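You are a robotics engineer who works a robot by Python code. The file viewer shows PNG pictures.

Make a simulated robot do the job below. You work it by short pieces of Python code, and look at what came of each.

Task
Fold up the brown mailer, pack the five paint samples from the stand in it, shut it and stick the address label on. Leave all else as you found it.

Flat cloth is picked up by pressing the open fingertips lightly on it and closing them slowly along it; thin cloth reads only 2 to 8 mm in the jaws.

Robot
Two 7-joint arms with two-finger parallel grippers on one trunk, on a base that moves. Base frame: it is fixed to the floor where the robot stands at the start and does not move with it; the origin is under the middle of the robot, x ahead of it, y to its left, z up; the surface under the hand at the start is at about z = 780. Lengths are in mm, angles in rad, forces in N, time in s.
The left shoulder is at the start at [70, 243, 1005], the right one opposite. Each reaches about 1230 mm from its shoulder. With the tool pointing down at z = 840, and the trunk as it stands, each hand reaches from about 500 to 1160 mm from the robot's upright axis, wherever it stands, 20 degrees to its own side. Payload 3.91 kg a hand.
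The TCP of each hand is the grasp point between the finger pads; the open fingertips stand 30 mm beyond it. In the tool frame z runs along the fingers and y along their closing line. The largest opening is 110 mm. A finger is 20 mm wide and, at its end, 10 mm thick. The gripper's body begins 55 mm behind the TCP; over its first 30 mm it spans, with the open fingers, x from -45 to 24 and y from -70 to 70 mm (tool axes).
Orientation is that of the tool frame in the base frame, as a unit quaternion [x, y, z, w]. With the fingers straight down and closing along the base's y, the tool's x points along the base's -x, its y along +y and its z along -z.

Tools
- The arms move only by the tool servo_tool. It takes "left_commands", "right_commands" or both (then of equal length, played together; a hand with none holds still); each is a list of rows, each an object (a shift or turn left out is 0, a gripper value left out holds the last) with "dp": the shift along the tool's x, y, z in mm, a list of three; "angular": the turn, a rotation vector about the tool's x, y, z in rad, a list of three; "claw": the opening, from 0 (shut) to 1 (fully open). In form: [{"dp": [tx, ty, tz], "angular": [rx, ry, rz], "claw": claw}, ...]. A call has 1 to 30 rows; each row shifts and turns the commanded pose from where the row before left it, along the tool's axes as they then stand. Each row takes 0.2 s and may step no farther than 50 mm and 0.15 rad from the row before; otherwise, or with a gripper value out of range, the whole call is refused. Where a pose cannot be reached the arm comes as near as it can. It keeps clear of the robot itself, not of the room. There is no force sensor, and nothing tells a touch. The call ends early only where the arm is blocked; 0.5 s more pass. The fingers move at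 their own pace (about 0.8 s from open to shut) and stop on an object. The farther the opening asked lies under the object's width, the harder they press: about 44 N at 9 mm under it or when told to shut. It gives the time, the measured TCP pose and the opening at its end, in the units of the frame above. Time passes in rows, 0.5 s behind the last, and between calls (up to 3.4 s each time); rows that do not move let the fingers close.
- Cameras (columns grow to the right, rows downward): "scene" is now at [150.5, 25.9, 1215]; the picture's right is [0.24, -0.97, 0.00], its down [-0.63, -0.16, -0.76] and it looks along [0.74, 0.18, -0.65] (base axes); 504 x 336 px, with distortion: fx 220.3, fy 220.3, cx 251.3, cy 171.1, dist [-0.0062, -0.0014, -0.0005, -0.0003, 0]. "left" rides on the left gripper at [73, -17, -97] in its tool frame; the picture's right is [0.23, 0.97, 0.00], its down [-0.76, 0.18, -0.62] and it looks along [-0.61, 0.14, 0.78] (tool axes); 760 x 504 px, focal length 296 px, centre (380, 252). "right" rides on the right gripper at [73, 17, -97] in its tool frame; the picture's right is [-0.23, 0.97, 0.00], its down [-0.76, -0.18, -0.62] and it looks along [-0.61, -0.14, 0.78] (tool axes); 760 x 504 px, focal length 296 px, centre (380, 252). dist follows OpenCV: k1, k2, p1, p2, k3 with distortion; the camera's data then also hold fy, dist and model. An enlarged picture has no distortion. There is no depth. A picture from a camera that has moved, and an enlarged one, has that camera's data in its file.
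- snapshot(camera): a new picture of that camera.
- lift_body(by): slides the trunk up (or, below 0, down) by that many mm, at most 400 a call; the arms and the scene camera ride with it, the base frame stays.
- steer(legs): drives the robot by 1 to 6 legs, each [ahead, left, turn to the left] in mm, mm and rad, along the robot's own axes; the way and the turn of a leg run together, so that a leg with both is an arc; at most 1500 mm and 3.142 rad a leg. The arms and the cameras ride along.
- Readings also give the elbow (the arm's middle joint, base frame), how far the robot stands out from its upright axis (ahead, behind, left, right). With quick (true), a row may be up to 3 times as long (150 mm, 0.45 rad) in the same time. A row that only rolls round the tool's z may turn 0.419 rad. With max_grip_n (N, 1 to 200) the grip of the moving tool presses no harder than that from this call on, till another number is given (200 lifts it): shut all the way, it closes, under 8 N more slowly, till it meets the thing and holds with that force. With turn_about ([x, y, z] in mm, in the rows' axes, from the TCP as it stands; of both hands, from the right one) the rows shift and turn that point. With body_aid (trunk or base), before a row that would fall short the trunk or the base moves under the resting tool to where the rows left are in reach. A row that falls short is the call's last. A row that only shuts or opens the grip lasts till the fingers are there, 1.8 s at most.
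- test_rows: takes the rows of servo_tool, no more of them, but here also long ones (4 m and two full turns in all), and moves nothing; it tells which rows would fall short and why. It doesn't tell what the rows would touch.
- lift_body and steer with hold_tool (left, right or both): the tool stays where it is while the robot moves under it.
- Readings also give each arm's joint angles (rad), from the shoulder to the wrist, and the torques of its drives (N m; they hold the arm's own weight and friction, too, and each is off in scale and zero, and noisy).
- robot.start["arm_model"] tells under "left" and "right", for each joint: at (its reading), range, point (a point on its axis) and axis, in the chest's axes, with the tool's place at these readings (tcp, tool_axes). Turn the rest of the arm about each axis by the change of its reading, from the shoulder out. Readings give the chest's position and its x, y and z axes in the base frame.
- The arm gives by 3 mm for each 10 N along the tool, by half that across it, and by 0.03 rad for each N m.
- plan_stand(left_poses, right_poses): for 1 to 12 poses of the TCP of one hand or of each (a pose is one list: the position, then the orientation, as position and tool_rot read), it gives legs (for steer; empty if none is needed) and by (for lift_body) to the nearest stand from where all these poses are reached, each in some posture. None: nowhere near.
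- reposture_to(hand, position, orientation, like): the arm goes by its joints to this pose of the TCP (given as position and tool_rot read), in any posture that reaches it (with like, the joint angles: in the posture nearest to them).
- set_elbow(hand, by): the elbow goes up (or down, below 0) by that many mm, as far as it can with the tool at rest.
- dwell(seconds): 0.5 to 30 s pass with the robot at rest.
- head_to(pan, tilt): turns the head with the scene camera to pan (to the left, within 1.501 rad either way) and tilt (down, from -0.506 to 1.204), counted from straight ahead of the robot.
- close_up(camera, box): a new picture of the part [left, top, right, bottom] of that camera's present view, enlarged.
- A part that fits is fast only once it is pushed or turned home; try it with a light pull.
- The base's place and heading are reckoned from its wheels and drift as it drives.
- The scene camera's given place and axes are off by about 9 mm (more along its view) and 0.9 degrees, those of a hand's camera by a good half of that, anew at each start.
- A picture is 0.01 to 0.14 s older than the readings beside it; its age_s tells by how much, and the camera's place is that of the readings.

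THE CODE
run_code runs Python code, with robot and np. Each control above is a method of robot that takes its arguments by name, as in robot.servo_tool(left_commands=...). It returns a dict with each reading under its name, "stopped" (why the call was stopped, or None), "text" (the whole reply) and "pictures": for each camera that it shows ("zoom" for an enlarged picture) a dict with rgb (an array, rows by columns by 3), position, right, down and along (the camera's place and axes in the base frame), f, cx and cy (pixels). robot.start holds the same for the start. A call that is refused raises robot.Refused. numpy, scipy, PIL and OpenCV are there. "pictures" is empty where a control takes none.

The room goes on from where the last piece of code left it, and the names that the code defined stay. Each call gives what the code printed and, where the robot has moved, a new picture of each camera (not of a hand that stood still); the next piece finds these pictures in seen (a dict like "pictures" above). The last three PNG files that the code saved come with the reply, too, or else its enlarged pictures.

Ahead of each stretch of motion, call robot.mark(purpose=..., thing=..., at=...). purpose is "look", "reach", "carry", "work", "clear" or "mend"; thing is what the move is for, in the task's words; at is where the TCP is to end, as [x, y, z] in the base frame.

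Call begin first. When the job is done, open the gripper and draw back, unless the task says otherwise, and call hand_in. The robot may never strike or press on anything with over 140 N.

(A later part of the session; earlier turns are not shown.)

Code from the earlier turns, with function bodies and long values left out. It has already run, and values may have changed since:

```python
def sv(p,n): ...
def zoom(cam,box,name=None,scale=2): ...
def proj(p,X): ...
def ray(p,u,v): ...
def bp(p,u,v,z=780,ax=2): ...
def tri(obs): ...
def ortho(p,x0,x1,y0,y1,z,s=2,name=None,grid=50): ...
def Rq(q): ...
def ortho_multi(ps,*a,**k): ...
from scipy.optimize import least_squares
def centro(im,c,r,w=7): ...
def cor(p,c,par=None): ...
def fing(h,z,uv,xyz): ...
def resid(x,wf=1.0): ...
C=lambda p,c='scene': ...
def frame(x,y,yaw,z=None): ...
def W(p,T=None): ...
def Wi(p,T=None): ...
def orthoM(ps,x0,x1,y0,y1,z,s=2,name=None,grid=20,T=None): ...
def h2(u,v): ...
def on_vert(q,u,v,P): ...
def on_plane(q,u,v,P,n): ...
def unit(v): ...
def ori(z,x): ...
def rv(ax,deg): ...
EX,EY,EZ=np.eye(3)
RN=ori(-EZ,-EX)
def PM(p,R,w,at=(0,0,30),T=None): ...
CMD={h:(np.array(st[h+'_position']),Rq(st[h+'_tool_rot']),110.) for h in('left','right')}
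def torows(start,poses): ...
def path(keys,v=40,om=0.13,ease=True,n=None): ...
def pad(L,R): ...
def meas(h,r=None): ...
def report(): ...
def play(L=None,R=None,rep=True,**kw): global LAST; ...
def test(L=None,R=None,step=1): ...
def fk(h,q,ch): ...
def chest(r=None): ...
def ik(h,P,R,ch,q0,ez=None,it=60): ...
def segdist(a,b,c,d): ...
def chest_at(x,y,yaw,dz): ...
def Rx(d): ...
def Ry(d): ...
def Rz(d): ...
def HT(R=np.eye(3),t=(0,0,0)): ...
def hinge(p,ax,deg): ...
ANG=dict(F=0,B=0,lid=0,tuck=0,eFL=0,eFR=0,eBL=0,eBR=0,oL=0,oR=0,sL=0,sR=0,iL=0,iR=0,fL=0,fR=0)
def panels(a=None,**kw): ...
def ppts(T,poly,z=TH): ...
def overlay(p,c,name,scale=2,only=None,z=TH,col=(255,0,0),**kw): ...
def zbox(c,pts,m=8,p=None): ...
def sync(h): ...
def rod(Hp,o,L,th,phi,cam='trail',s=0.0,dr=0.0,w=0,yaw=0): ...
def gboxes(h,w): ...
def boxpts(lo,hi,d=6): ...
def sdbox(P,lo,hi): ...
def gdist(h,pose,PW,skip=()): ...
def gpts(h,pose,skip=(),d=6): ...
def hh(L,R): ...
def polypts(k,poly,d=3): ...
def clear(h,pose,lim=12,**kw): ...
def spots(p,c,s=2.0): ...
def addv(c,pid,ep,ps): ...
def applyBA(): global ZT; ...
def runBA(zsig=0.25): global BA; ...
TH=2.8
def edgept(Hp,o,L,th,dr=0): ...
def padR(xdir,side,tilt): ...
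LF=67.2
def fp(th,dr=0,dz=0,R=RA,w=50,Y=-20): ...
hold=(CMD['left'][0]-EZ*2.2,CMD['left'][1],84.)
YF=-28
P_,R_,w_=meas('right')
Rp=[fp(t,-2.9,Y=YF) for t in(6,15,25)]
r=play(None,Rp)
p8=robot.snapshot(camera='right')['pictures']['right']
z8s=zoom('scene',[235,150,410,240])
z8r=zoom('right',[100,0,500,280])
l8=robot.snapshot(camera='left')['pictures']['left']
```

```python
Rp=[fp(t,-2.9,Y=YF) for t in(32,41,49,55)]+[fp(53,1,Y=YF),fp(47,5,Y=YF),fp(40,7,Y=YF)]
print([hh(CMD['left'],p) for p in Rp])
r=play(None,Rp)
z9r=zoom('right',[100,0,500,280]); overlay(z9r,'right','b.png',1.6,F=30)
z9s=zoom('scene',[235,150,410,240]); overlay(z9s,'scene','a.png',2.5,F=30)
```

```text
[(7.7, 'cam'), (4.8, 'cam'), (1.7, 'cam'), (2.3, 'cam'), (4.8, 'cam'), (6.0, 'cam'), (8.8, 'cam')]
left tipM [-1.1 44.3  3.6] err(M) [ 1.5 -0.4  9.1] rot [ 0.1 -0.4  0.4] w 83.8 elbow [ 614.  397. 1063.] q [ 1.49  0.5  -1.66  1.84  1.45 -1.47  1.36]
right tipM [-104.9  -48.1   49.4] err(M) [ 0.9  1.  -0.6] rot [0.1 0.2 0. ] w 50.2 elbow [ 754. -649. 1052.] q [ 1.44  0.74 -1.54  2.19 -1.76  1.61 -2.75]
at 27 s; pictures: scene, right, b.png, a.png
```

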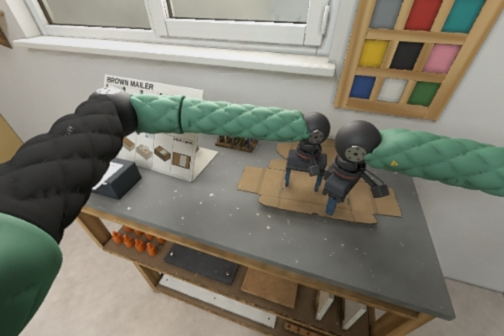

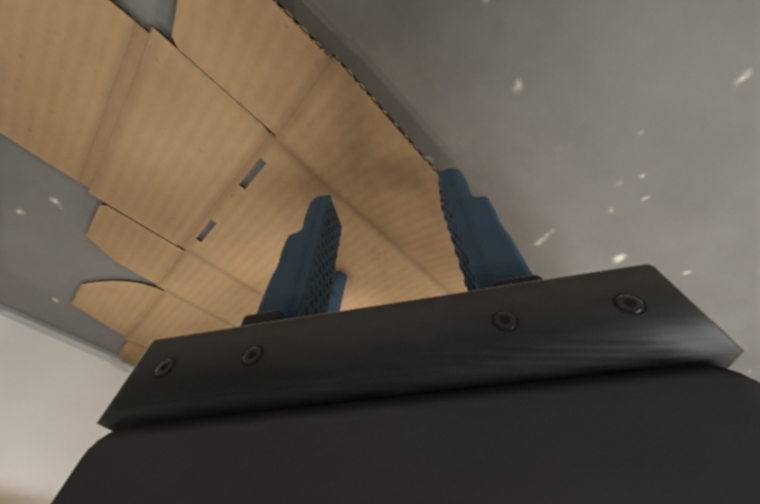

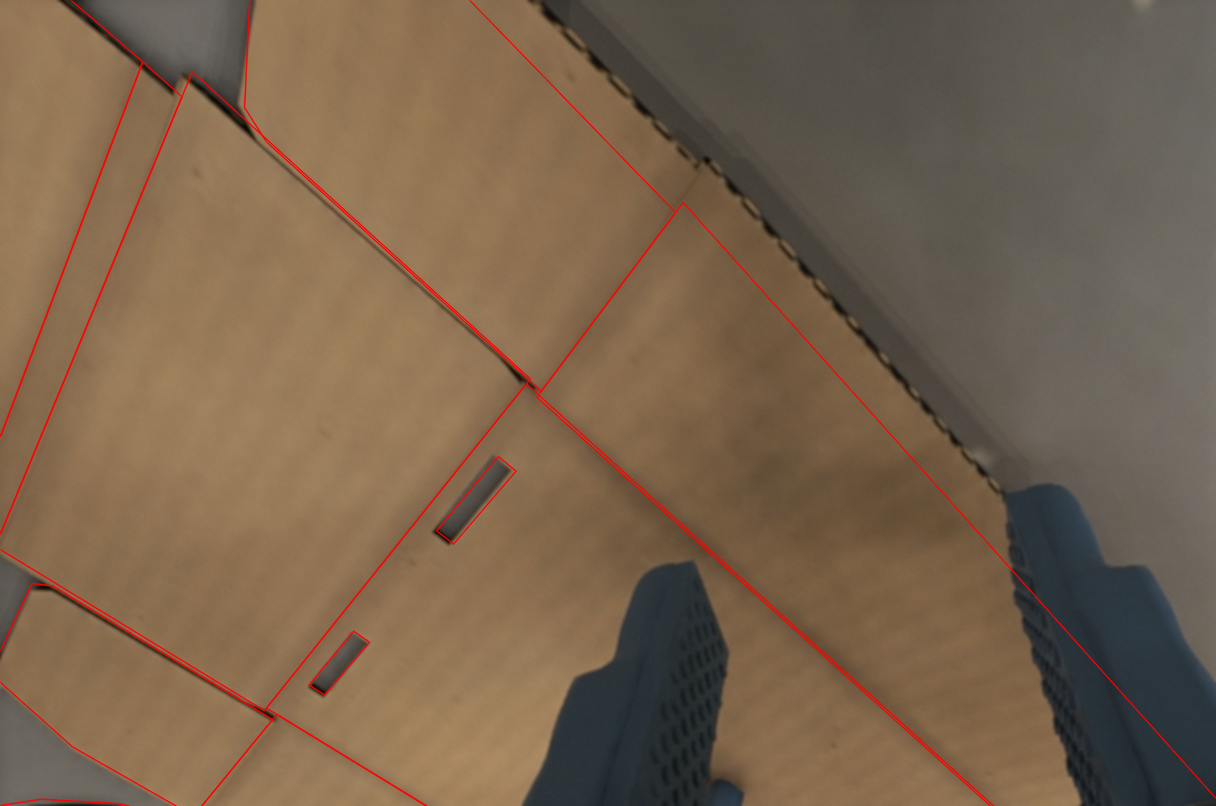

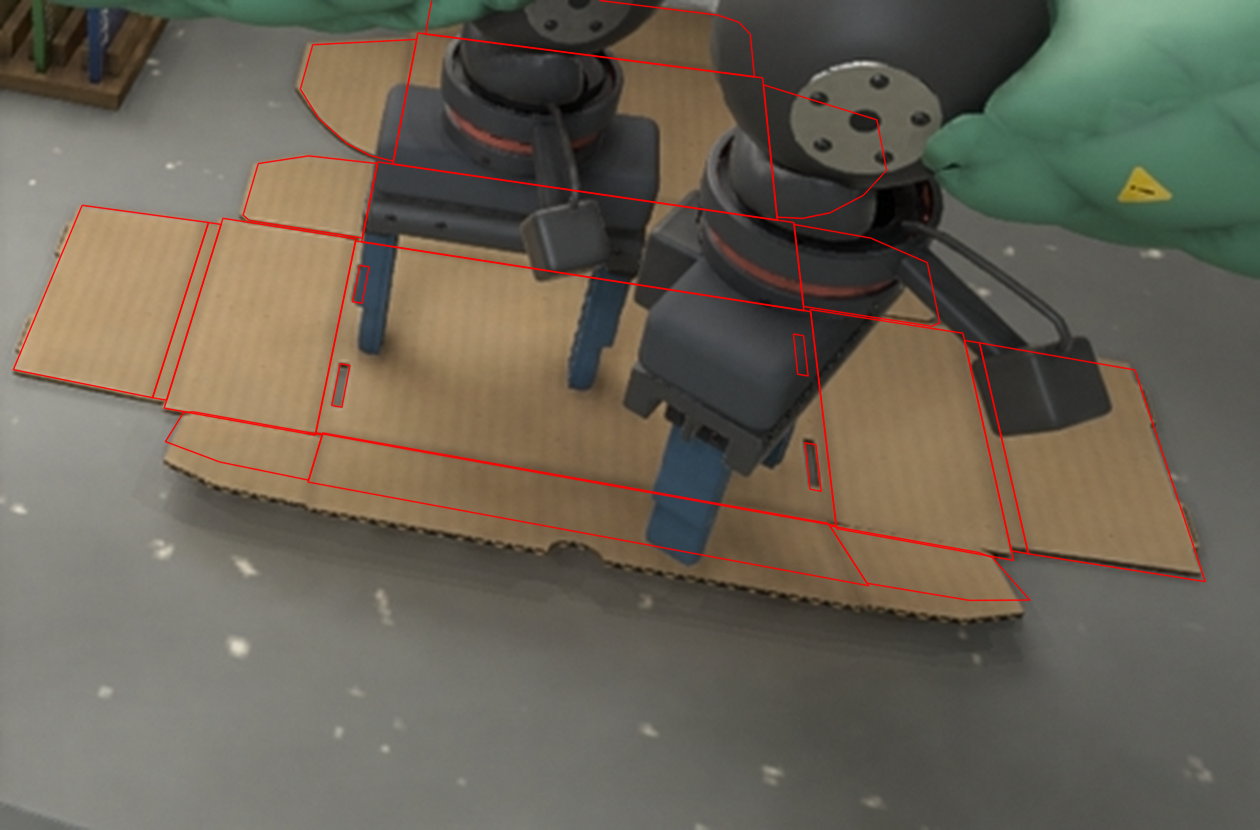

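```python
o_=W((1.2,0,0)); M=frame(o_[0],o_[1],np.radians(12.4))
HF=(-66.3,-68); ANG['F']=20.5
ent=[rod(HF,-EX,LF,20.5,20,dr=14,s=-8,w=10),rod(HF,-EX,LF,20.5,30,dr=4,s=10)]
sw=[rod(HF,-EX,LF,t,p,s=s) for t,p,s in((24,31,11),(35,33,13),(46,35,14))]+[rod(HF,-EX,LF-14,t,35) for t in(57,68,79,90,100,110,117,120)]
Rp=path([CMD['right']]+ent,v=25)+sw+[sw[-1]]+[rod(HF,-EX,LF-14,t,35) for t in(108,92,76)]
print([hh(CMD['left'],p)[0] for p in Rp]); print([clear('right',p,lim=3) for p in Rp[:-len(sw)-3]])
print(clear('left',CMD['left'],F=120)); test(None,Rp);
```

```text
[17.1, 29.8, 40.7, 48.9, 53.9, 56.1, 57.6, 58.9, 60.4, 61.5, 61.4, 57.3, 51.4, 45.5, 38.1, 32.3, 27.8, 26.3, 26.2, 26.0, 26.0, 25.9, 25.9, 26.1, 26.3, 28.8]
[{}, {}, {}, {}, {}, {}, {}, {}, {}, {}, {'F': (1.9, 'f+')}, {'F': (-3.9, 'f+')}]
{'base': (-4.3, 'f+'), 'oL': (11.6, 'f+'), 'table': -5.5}
n 26 step 1 every row is in reach
at 27 s; pictures: scene
```

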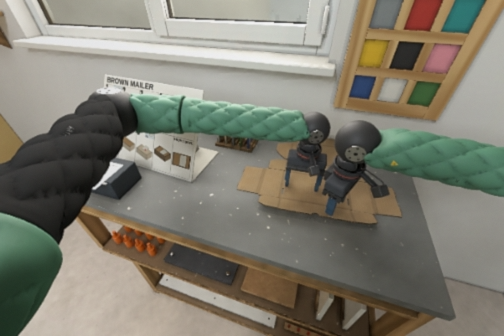

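```python
robot.mark(purpose='work',thing='front wall of the brown mailer',at=sw[-1][0].round().tolist())
r=play(None,Rp)
z10r=zoom('right',[100,0,700,330]); overlay(z10r,'right','b.png',1.6,F=85)
z10s=zoom('scene',[235,150,410,240]); overlay(z10s,'scene','a.png',2.5,F=85)
```

```text
left tipM [-2.1 44.4  3.6] err(M) [ 1.4 -0.4  9.1] rot [ 0.1 -0.4  0.4] w 83.8 elbow [ 614.  397. 1063.] q [ 1.49  0.5  -1.66  1.84  1.45 -1.47  1.36]
right tipM [-89.1 -66.9  47.2] err(M) [-0.5  1.   0.2] rot [ 0.2 -0.2 -0.1] w 0.0 elbow [ 723. -688. 1010.] q [ 1.31  0.83 -1.53  2.39 -2.42  1.57 -1.61]
at 32 s; pictures: scene, right, b.png, a.png
```

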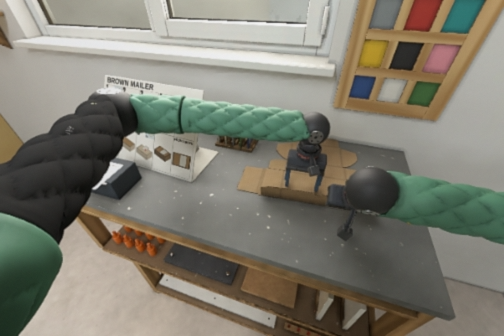

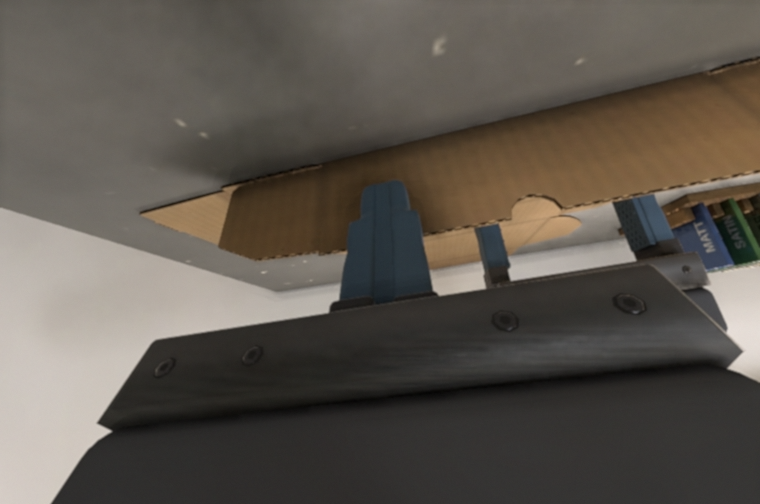

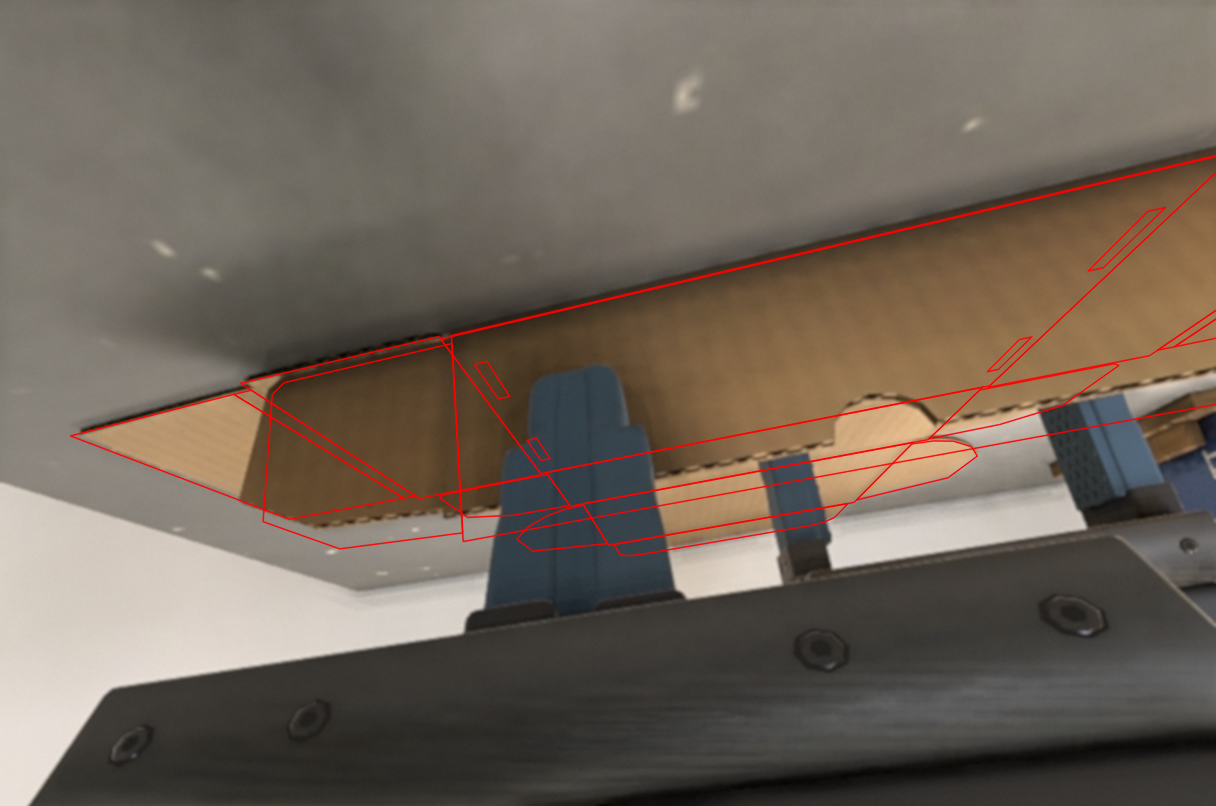

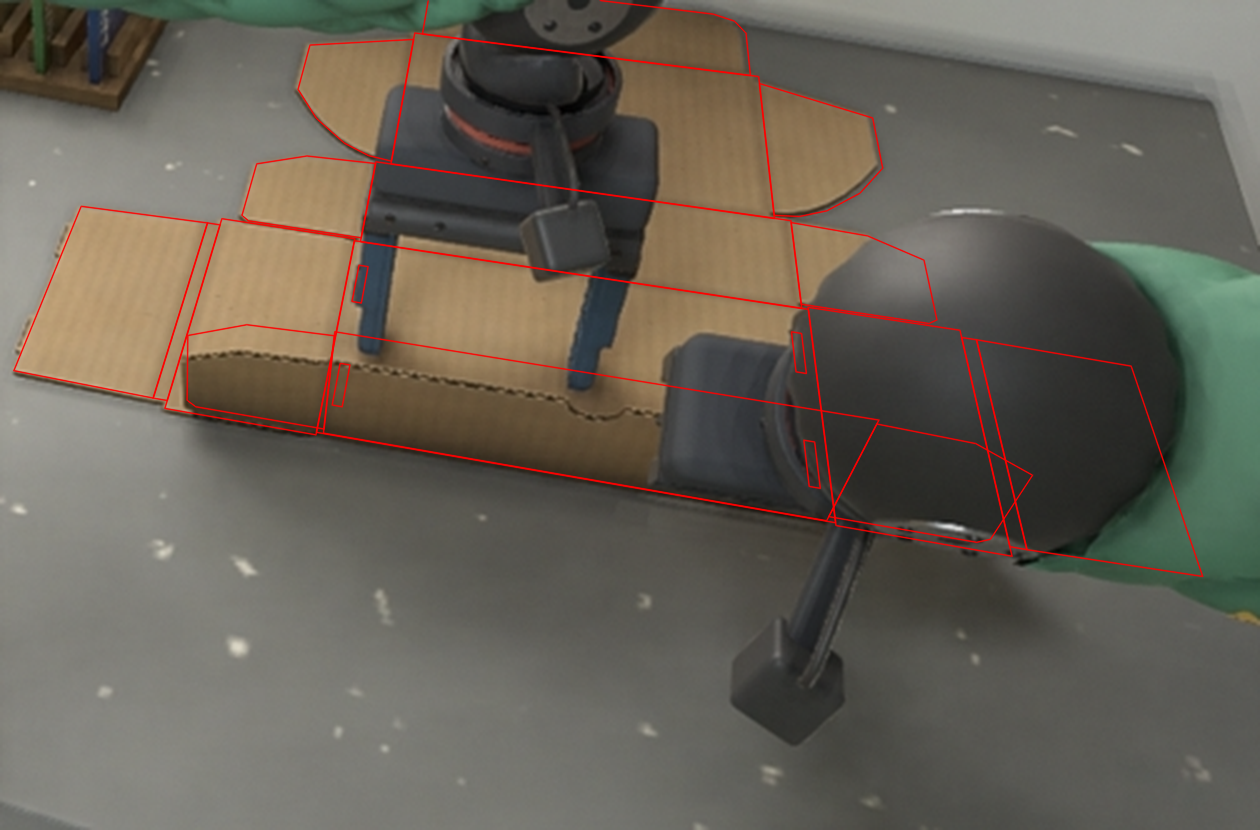

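```python
from scipy.optimize import minimize_scalar
def fitang(obs,keys,**kw):
    "obs: (picture,cam,panel,local xyz,(u,v),scale)"
    keys=[keys] if isinstance(keys,str) else keys
    def res(x):
        a=dict(kw); a.update(zip(keys,x)); P=panels(**a); r=[]
        for p,c,k,loc,uv,sc in obs:
            T=P[k][0]; X=W(T[:3,:3]@np.array(loc,float)+T[:3,3]); q=cor(p,c)
            r+=list((proj(q,X)-((np.array(uv)+0.5)/sc-0.5))*((X-q['position'])@q['along'])/q['f'])
        return r
    s=least_squares(res,[kw.get(k,ANG[k]) for k in keys]); print(dict(zip(keys,s.x.round(1))),'res mm',np.round(s.fun,1)); return dict(zip(keys,s.x))
fitang([(z10s,'scene','F',(-134,105.5,1.4),(330,365),2.5),(z10s,'scene','F',(-134,10,1.4),(567,400),2.5)],'F',F=75)
fitang([(z10r,'right','F',(-134,-10,0),(835,441),1.6),(z10r,'right','F',(-134,-105.5,0),(445,515),1.6)],'F',F=75)
P_,R_,w_=meas('right'); k=Wi(P_+R_@np.array([-10,0,30])); print(k, np.degrees(np.arctan2(k[2]-1.4,-(k[0]+66.3)))+np.degrees(1.4/53))
l10=robot.snapshot(camera='left')['pictures']['left']; overlay(l10,'left','c.png',1.6,F=75)
```

```text
{'F': np.float64(73.2)} res mm [-0.6 -1.   1.2  1. ]
{'F': np.float64(75.2)} res mm [ 1.   0.3 -0.9  0.7]
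[-80.93729174 -66.96397208  52.97198973] 75.66833767112972
at 32 s; pictures: c.png
```

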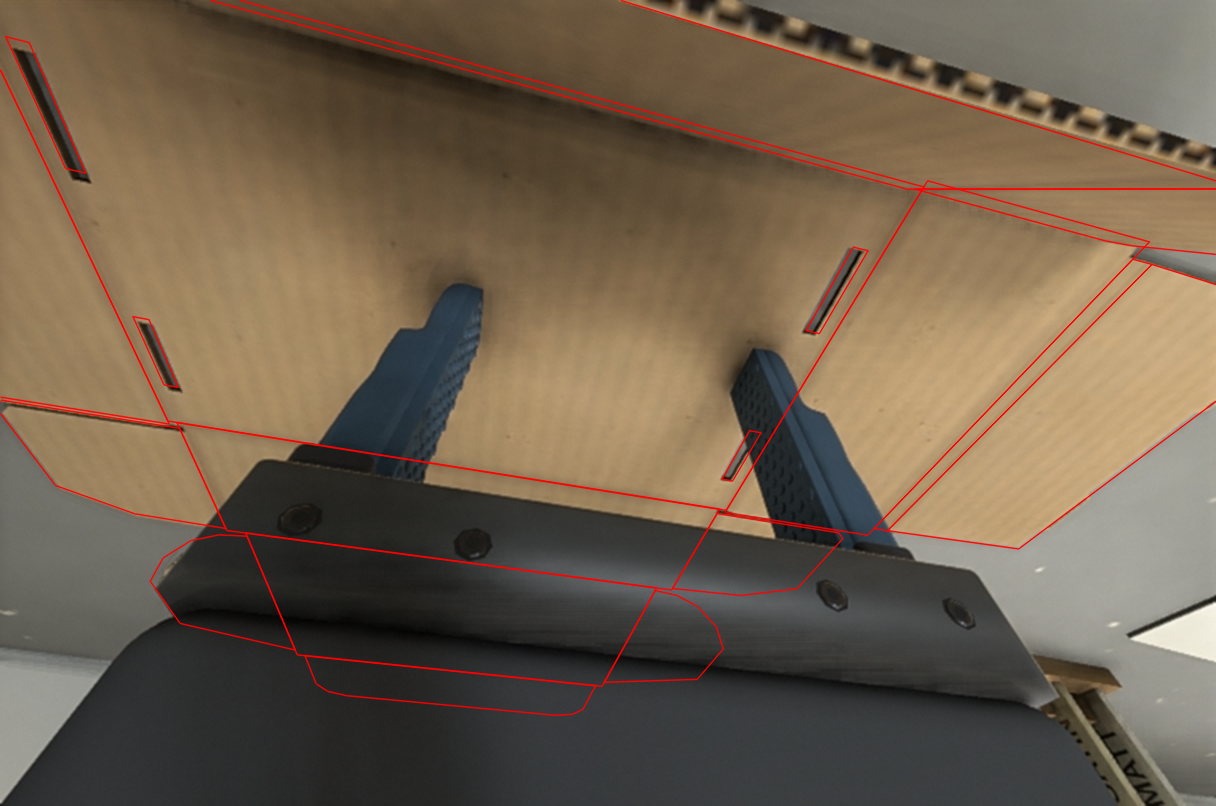

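```python
Rp=[rod(HF,-EX,LF-14,62,35),rod(HF,-EX,LF-12,48,35)]
robot.mark(purpose='clear',thing='front wall of the brown mailer',at=Rp[-1][0].round().tolist())
r=play(None,Rp)
z11s=zoom('scene',[235,150,410,240]); overlay(z11s,'scene','a.png',2.5,F=65)
```

```text
left tipM [-2.1 44.4  3.6] err(M) [ 1.4 -0.4  9.1] rot [ 0.1 -0.4  0.4] w 83.8 elbow [ 614.  397. 1063.] q [ 1.49  0.5  -1.66  1.84  1.45 -1.46  1.36]
right tipM [-111.   -67.7   34.8] err(M) [ 1.4  0.3 -1. ] rot [ 0.2 -0.3 -0.2] w 0.0 elbow [ 717. -692.  999.] q [ 1.29  0.84 -1.54  2.43 -2.46  1.59 -1.58]
at 33 s; pictures: scene, right, a.png
```

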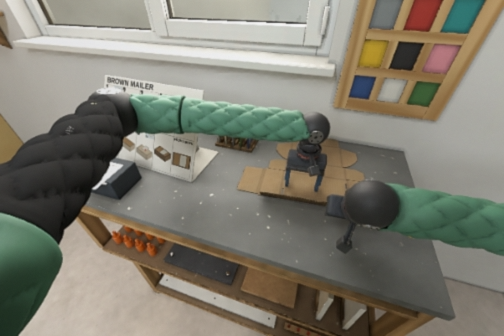

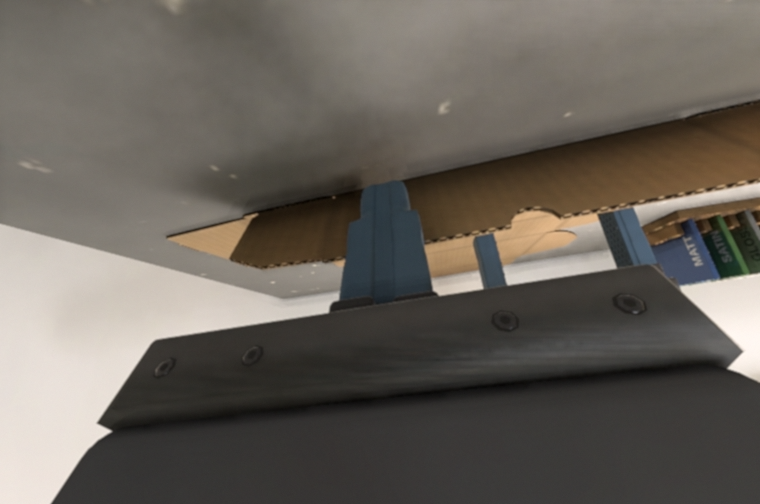

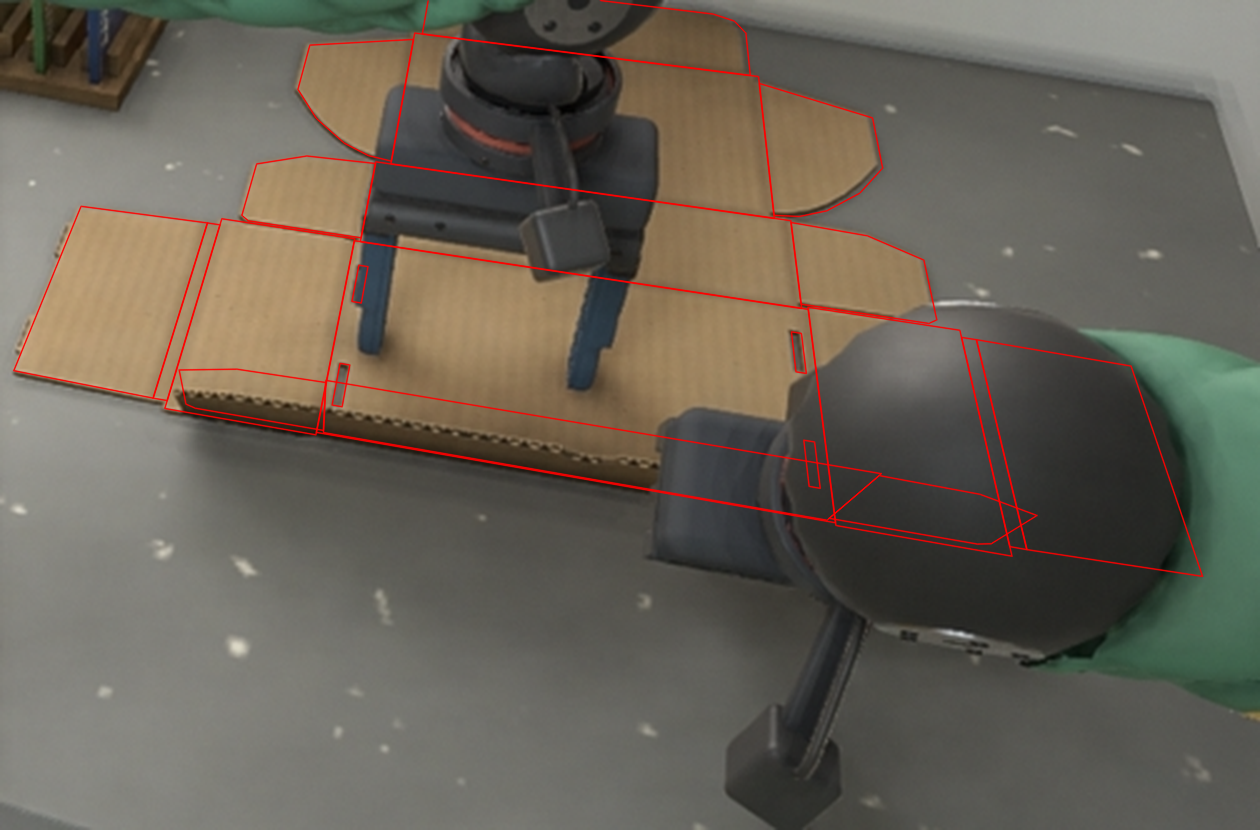

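```python
fitang([(z11s,'scene','F',(-134,105.5,1.4),(320,408),2.5),(z11s,'scene','F',(-134,10,1.4),(562,450),2.5)],'F',F=55)
p11=seen['right']; z11r=zoom('right',[300,140,600,270],'b.png',1)
fitang([(p11,'right','F',(-134,-10,0),(512,223),1),(p11,'right','F',(-134,10,0),(562,215),1)],'F',F=55)
P_,R_,w_=meas('right'); print([ (t,gdist('right',(P_,R_,0),W(polypts('F',None)@panels(F=t)['F'][0][:3,:3].T+panels(F=t)['F'][0][:3,3]))) for t in(46,48,50,52,54,56)])
l11=robot.snapshot(camera='left')['pictures']['left']; overlay(l11,'left','c.png',1.6,F=52)
```

```text
{'F': np.float64(56.3)} res mm [0.2 0.1 1.1 0. ]
{'F': np.float64(55.5)} res mm [-0.4 -0.1 -2.4 -0.3]
[(46, (-4.7, 'f-')), (48, (-2.4, 'f+')), (50, (-0.0, 'f+')), (52, (2.3, 'f+')), (54, (4.7, 'f+')), (56, (6.8, 'f+'))]
at 33 s; pictures: b.png, c.png
```

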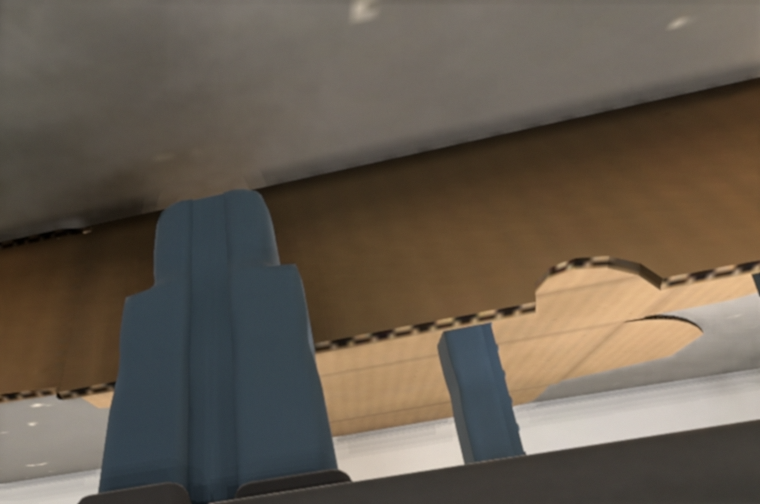

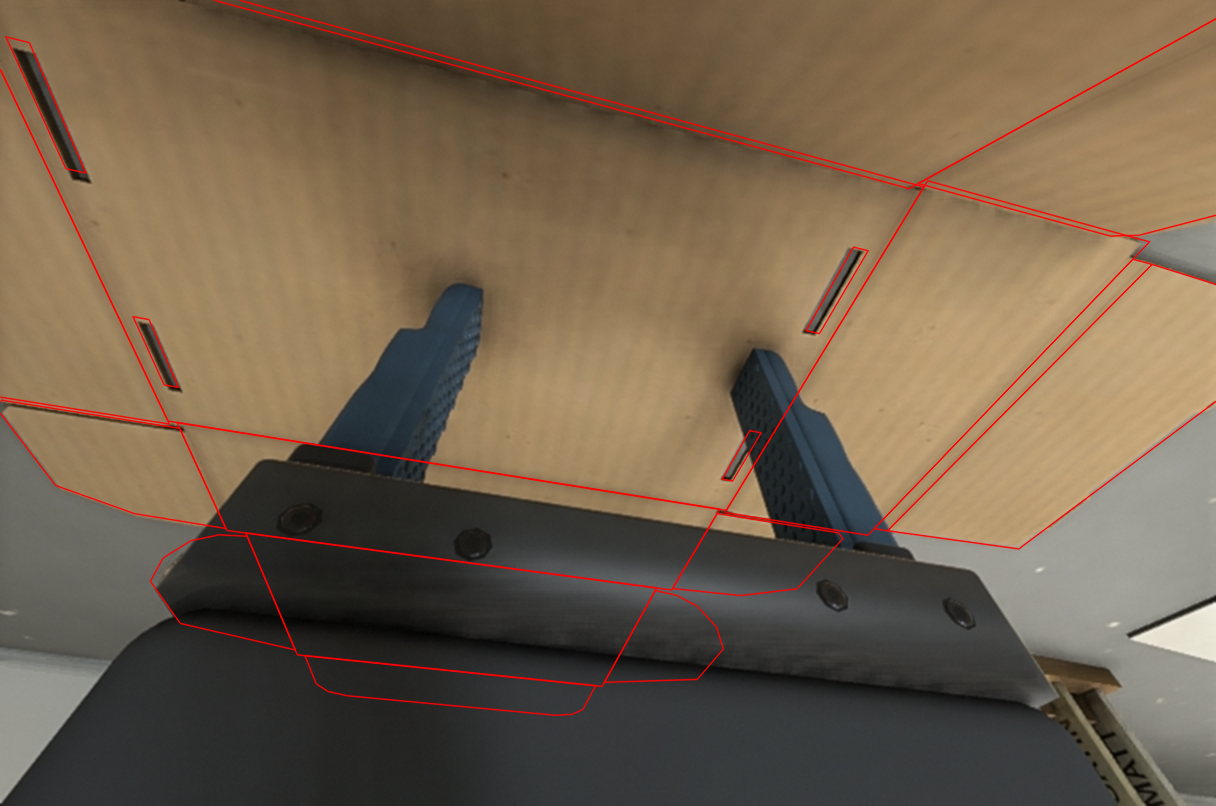

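```python
ANG['F']=56
def rod2(Hp,o,r,th,phi,cam='trail'):
    t=np.radians(th); und=np.sin(t)*np.array(o,float)-np.cos(t)*EZ
    P,R,w=rod(Hp,o,r,th,phi,cam); return (P+M[:3,:3]@und*20*max(0,-np.sin(np.radians(th+phi))),R,w)
hold=PM((34,50,TH-6),RN,76)
Lp=[PM((-2,45,7),RN,84),PM((16,47,9),RN,80),PM((34,50,7),RN,76),hold]
sw=[rod2(HF,-EX,r_,t,p) for r_,t,p in((54,58,35),(54,72,35),(54,86,35),(54,100,35),(54,114,35),(55,127,33),(57,139,30),(59,150,27),(60,160,24),(61,168,22),(61,174,22))]
Rp=[CMD['right']]*3+sw+[sw[-1]]*3
Lq,Rq_,n=pad(Lp,Rp); print([hh(a,b)[0] for a,b in zip(Lq,Rq_)]); print(clear('left',hold,F=175),clear('left',hold,F=140),clear('right',sw[-1],F=174))
test(Lp,Rp);
```

```text
[45.8, 62.6, 79.8, 71.9, 61.4, 50.6, 40.8, 33.5, 30.0, 30.0, 30.0, 30.0, 25.6, 24.7, 24.7, 24.7, 24.7]
{'base': (-4.5, 'f+'), 'oL': (10.5, 'f+'), 'table': -3.2} {'base': (-4.5, 'f+'), 'oL': (10.5, 'f+'), 'table': -3.2} {'base': (4.4, 'f+'), 'F': (0.5, 'f+'), 'table': 7.2}
n 17 step 1 every row is in reach
at 33 s; pictures: scene
```

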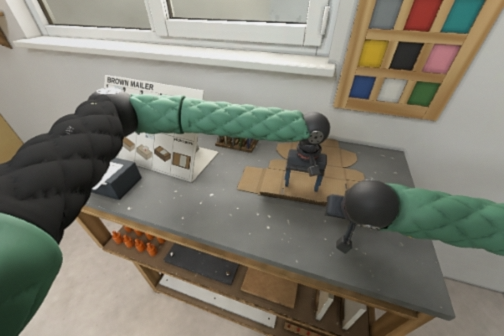

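```python
robot.mark(purpose='work',thing='front wall of the brown mailer',at=sw[-1][0].round().tolist())
r=play(Lp,Rp); print(r['right_joint torques'])
z12s=zoom('scene',[235,150,410,240]); overlay(z12s,'scene','a.png',2.5,F=174)
```

```text
left tipM [34.8 50.3  2.3] err(M) [0.9 0.3 5.5] rot [0.  0.1 0.2] w 75.9 elbow [ 621.  393. 1059.] q [ 1.48  0.49 -1.64  1.75  1.47 -1.47  1.29]
right tipM [-17.2 -67.   18. ] err(M) [-1.5  1.   7.1] rot [ 0.1  0.1 -0.1] w 0.0 elbow [ 738. -665. 1009.] q [ 1.32  0.78 -1.49  2.14 -2.15  1.49 -1.8 ]
[21.53, 10.32, 8.12, 3.17, -2.46, 0.16, -0.73]
at 37 s; pictures: scene, right, left, a.png
```

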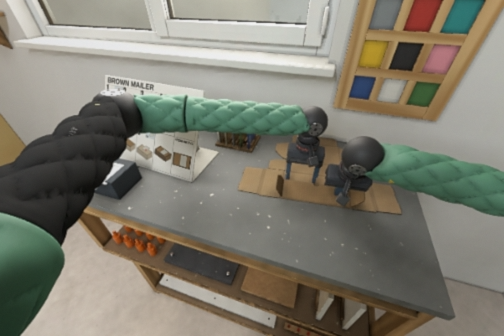

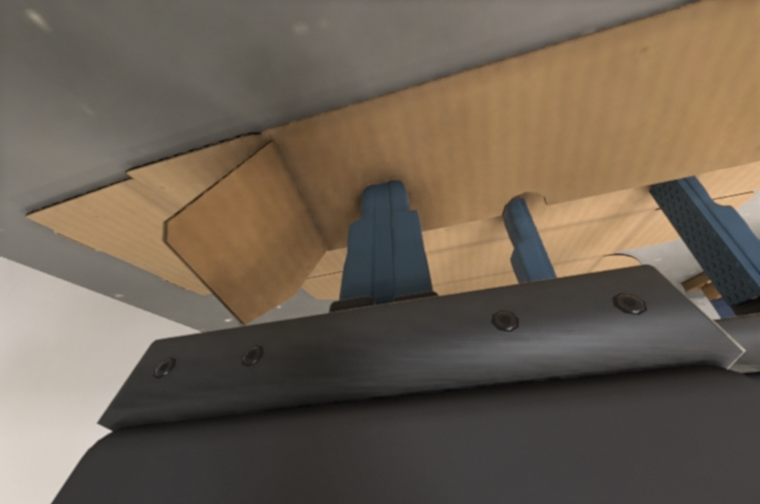

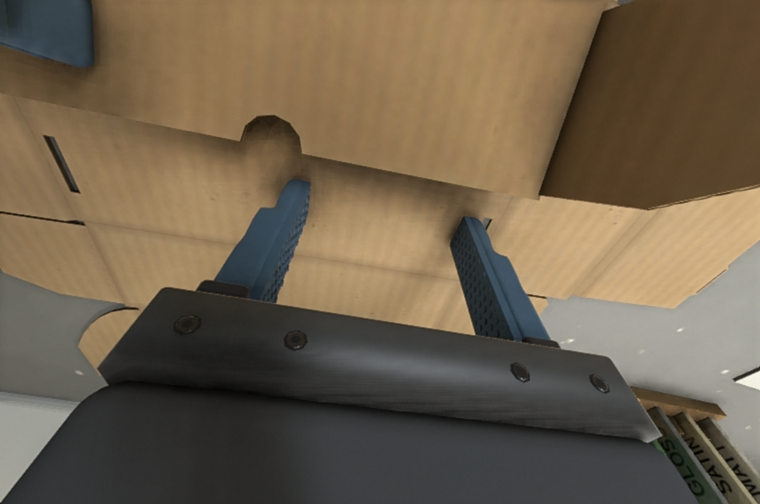

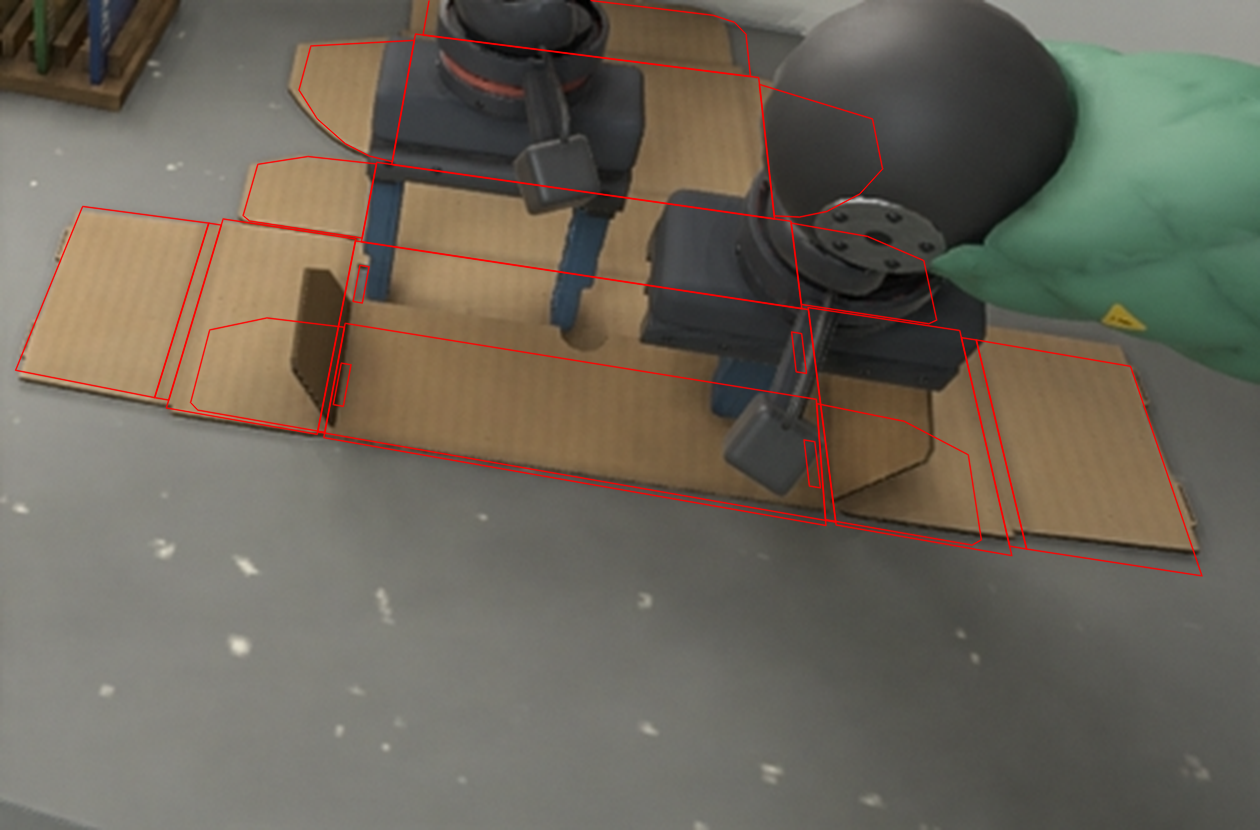

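```python
Rp=[rod2(HF,-EX,r_,t,p) for r_,t,p in((60,160,24),(58,143,29),(55,124,33),(54,104,35),(54,84,35),(54,66,35),(54,58,35))]
robot.mark(purpose='clear',thing='front wall of the brown mailer',at=Rp[-1][0].round().tolist())
r=play(None,Rp); print(r['right_joint torques'])
z13s=zoom('scene',[235,150,410,240]); overlay(z13s,'scene','a.png',2.5,F=80)
l13=robot.snapshot(camera='left')['pictures']['left']; overlay(l13,'left','c.png',1.6,F=80)
```

```text
left tipM [34.8 50.3  2.4] err(M) [0.9 0.3 5.6] rot [0.  0.1 0.2] w 75.9 elbow [ 620.  394. 1060.] q [ 1.48  0.49 -1.64  1.76  1.47 -1.47  1.29]
right tipM [-102.4  -67.2   40.2] err(M) [ 1.9  0.6 -0.5] rot [ 0.4 -0.1  0. ] w 0.0 elbow [ 719. -692. 1004.] q [ 1.3   0.84 -1.54  2.41 -2.44  1.57 -1.59]
[22.83, 8.17, 12.33, 8.47, -1.22, 0.4, -0.85]
at 39 s; pictures: scene, right, a.png, c.png
```

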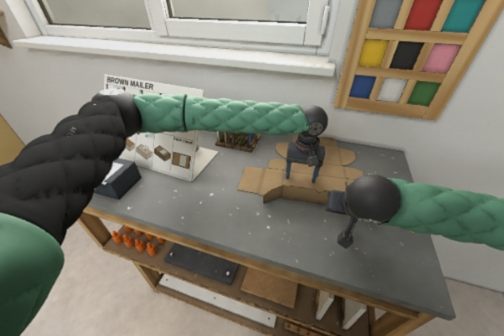

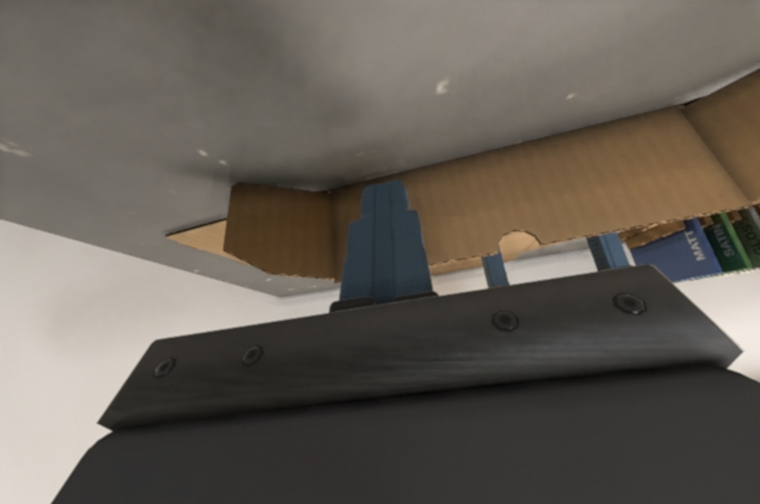

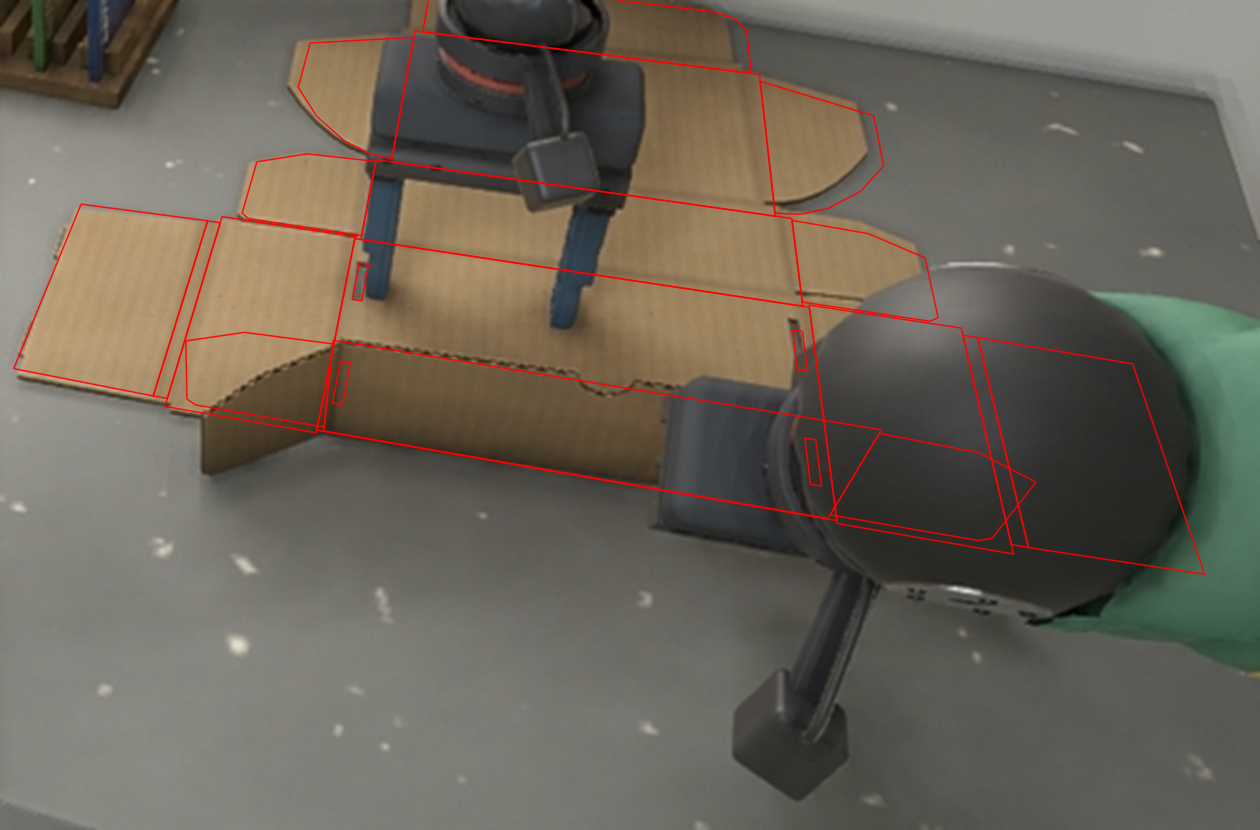

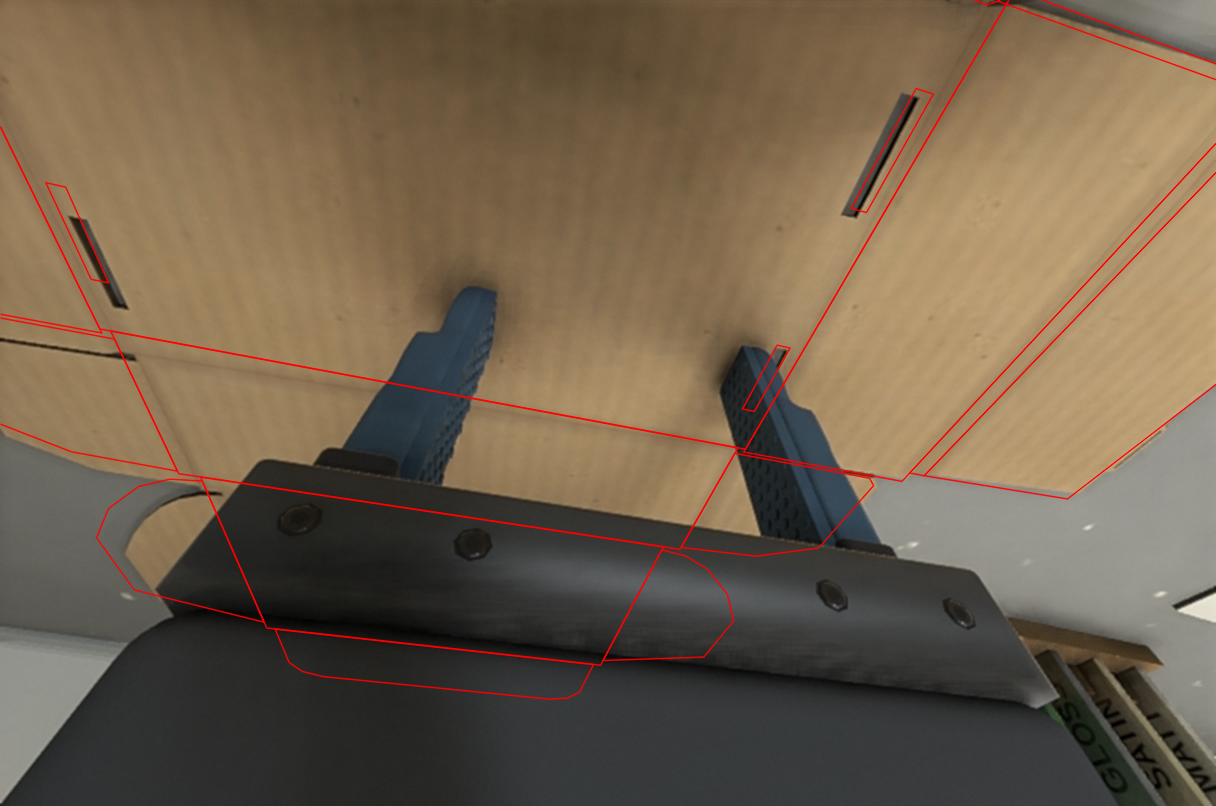

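```python
def fitall(obs,keys=(),pose=True,apply=True,**kw):
    global M
    keys=list(keys); M0=M.copy()
    def mk(x): return M0@HT(Rz(x[2]),(x[0],x[1],0)) if pose else M0
    def res(x):
        a=dict(kw); a.update(zip(keys,x[3:])); P=panels(**a); r=[]; T0=mk(x)
        for p,c,k,loc,uv,sc in obs:
            T=P[k][0]; X=W(T[:3,:3]@np.array(loc,float)+T[:3,3],T0); q=cor(p,c)
            r+=list((proj(q,X)-((np.array(uv)+0.5)/sc-0.5))*((X-q['position'])@q['along'])/q['f'])
        return np.r_[r,x[:3]*1e-3]
    s=least_squares(res,[0,0,0]+[kw.get(k,ANG[k]) for k in keys],loss='soft_l1'); print('shift',s.x[:3].round(2),{k:round(float(v),1) for k,v in zip(keys,s.x[3:])},'res',np.round(s.fun[:-3],1))
    if apply: M=mk(s.x); ANG.update({k:float(v) for k,v in zip(keys,s.x[3:])})
    print('M',M[:2,3].round(1),np.degrees(np.arctan2(M[1,0],M[0,0])).round(2))
r13=seen['right']
ob=[(l13,'left','base',(21.5,-101.3,TH),(78,218),1.6),(l13,'left','base',(48.5,-101.3,TH),(120,307),1.6),(l13,'left','base',(-48.5,101.3,TH),(910,96),1.6),(l13,'left','base',(-21.5,101.3,TH),(850,215),1.6),
(z13s,'scene','iL',(-61,248.5,TH),(19,375),2.5),(z13s,'scene','fR',(236,-155.5,TH),(857,101),2.5),(z13s,'scene','fR',(190,-155.5,TH),(867,152),2.5),(z13s,'scene','base',(48.5,-101.3,TH),(792,320),2.5),
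(z13s,'scene','F',(-133.5,105.5,1.4),(338,342),2.5),(z13s,'scene','F',(-133.5,10,1.4),(579,373),2.5),(z13s,'scene','eFL',(-117,166.5,1.4),(203,415),2.5),
(r13,'right','F',(-133.5,-10,0),(497,253),1),(r13,'right','F',(-133.5,-105.5,0),(338,281),1),(r13,'right','eFR',(-117,-166.5,0),(223,252),1)]
fitall(ob,['F','eFL','eFR'],F=80,eFL=-25,eFR=-25)
overlay(z13s,'scene','a.png',2.5); overlay(r13,'right','b.png',1.6,only=['F','eFL','eFR','oR','iR'],z=0)
```

```text
shift [ 5.06 -0.24  1.95] {'F': 81.4, 'eFL': -34.7, 'eFR': -30.8} res [-0.7  0.  -0.4  0.1  0.   0.  -0.1 -0.1 -0.7 -0.2 -1.1  1.1  0.1  0.2 -0.4 -1.2  0.8 -0.8  0.3  0.1  0.6 -0.3  1.6 -2.3 -2.5 -0.6  0.7 -0.2]
M [879.2 -79. ] 14.35
at 39 s; pictures: a.png, b.png
```

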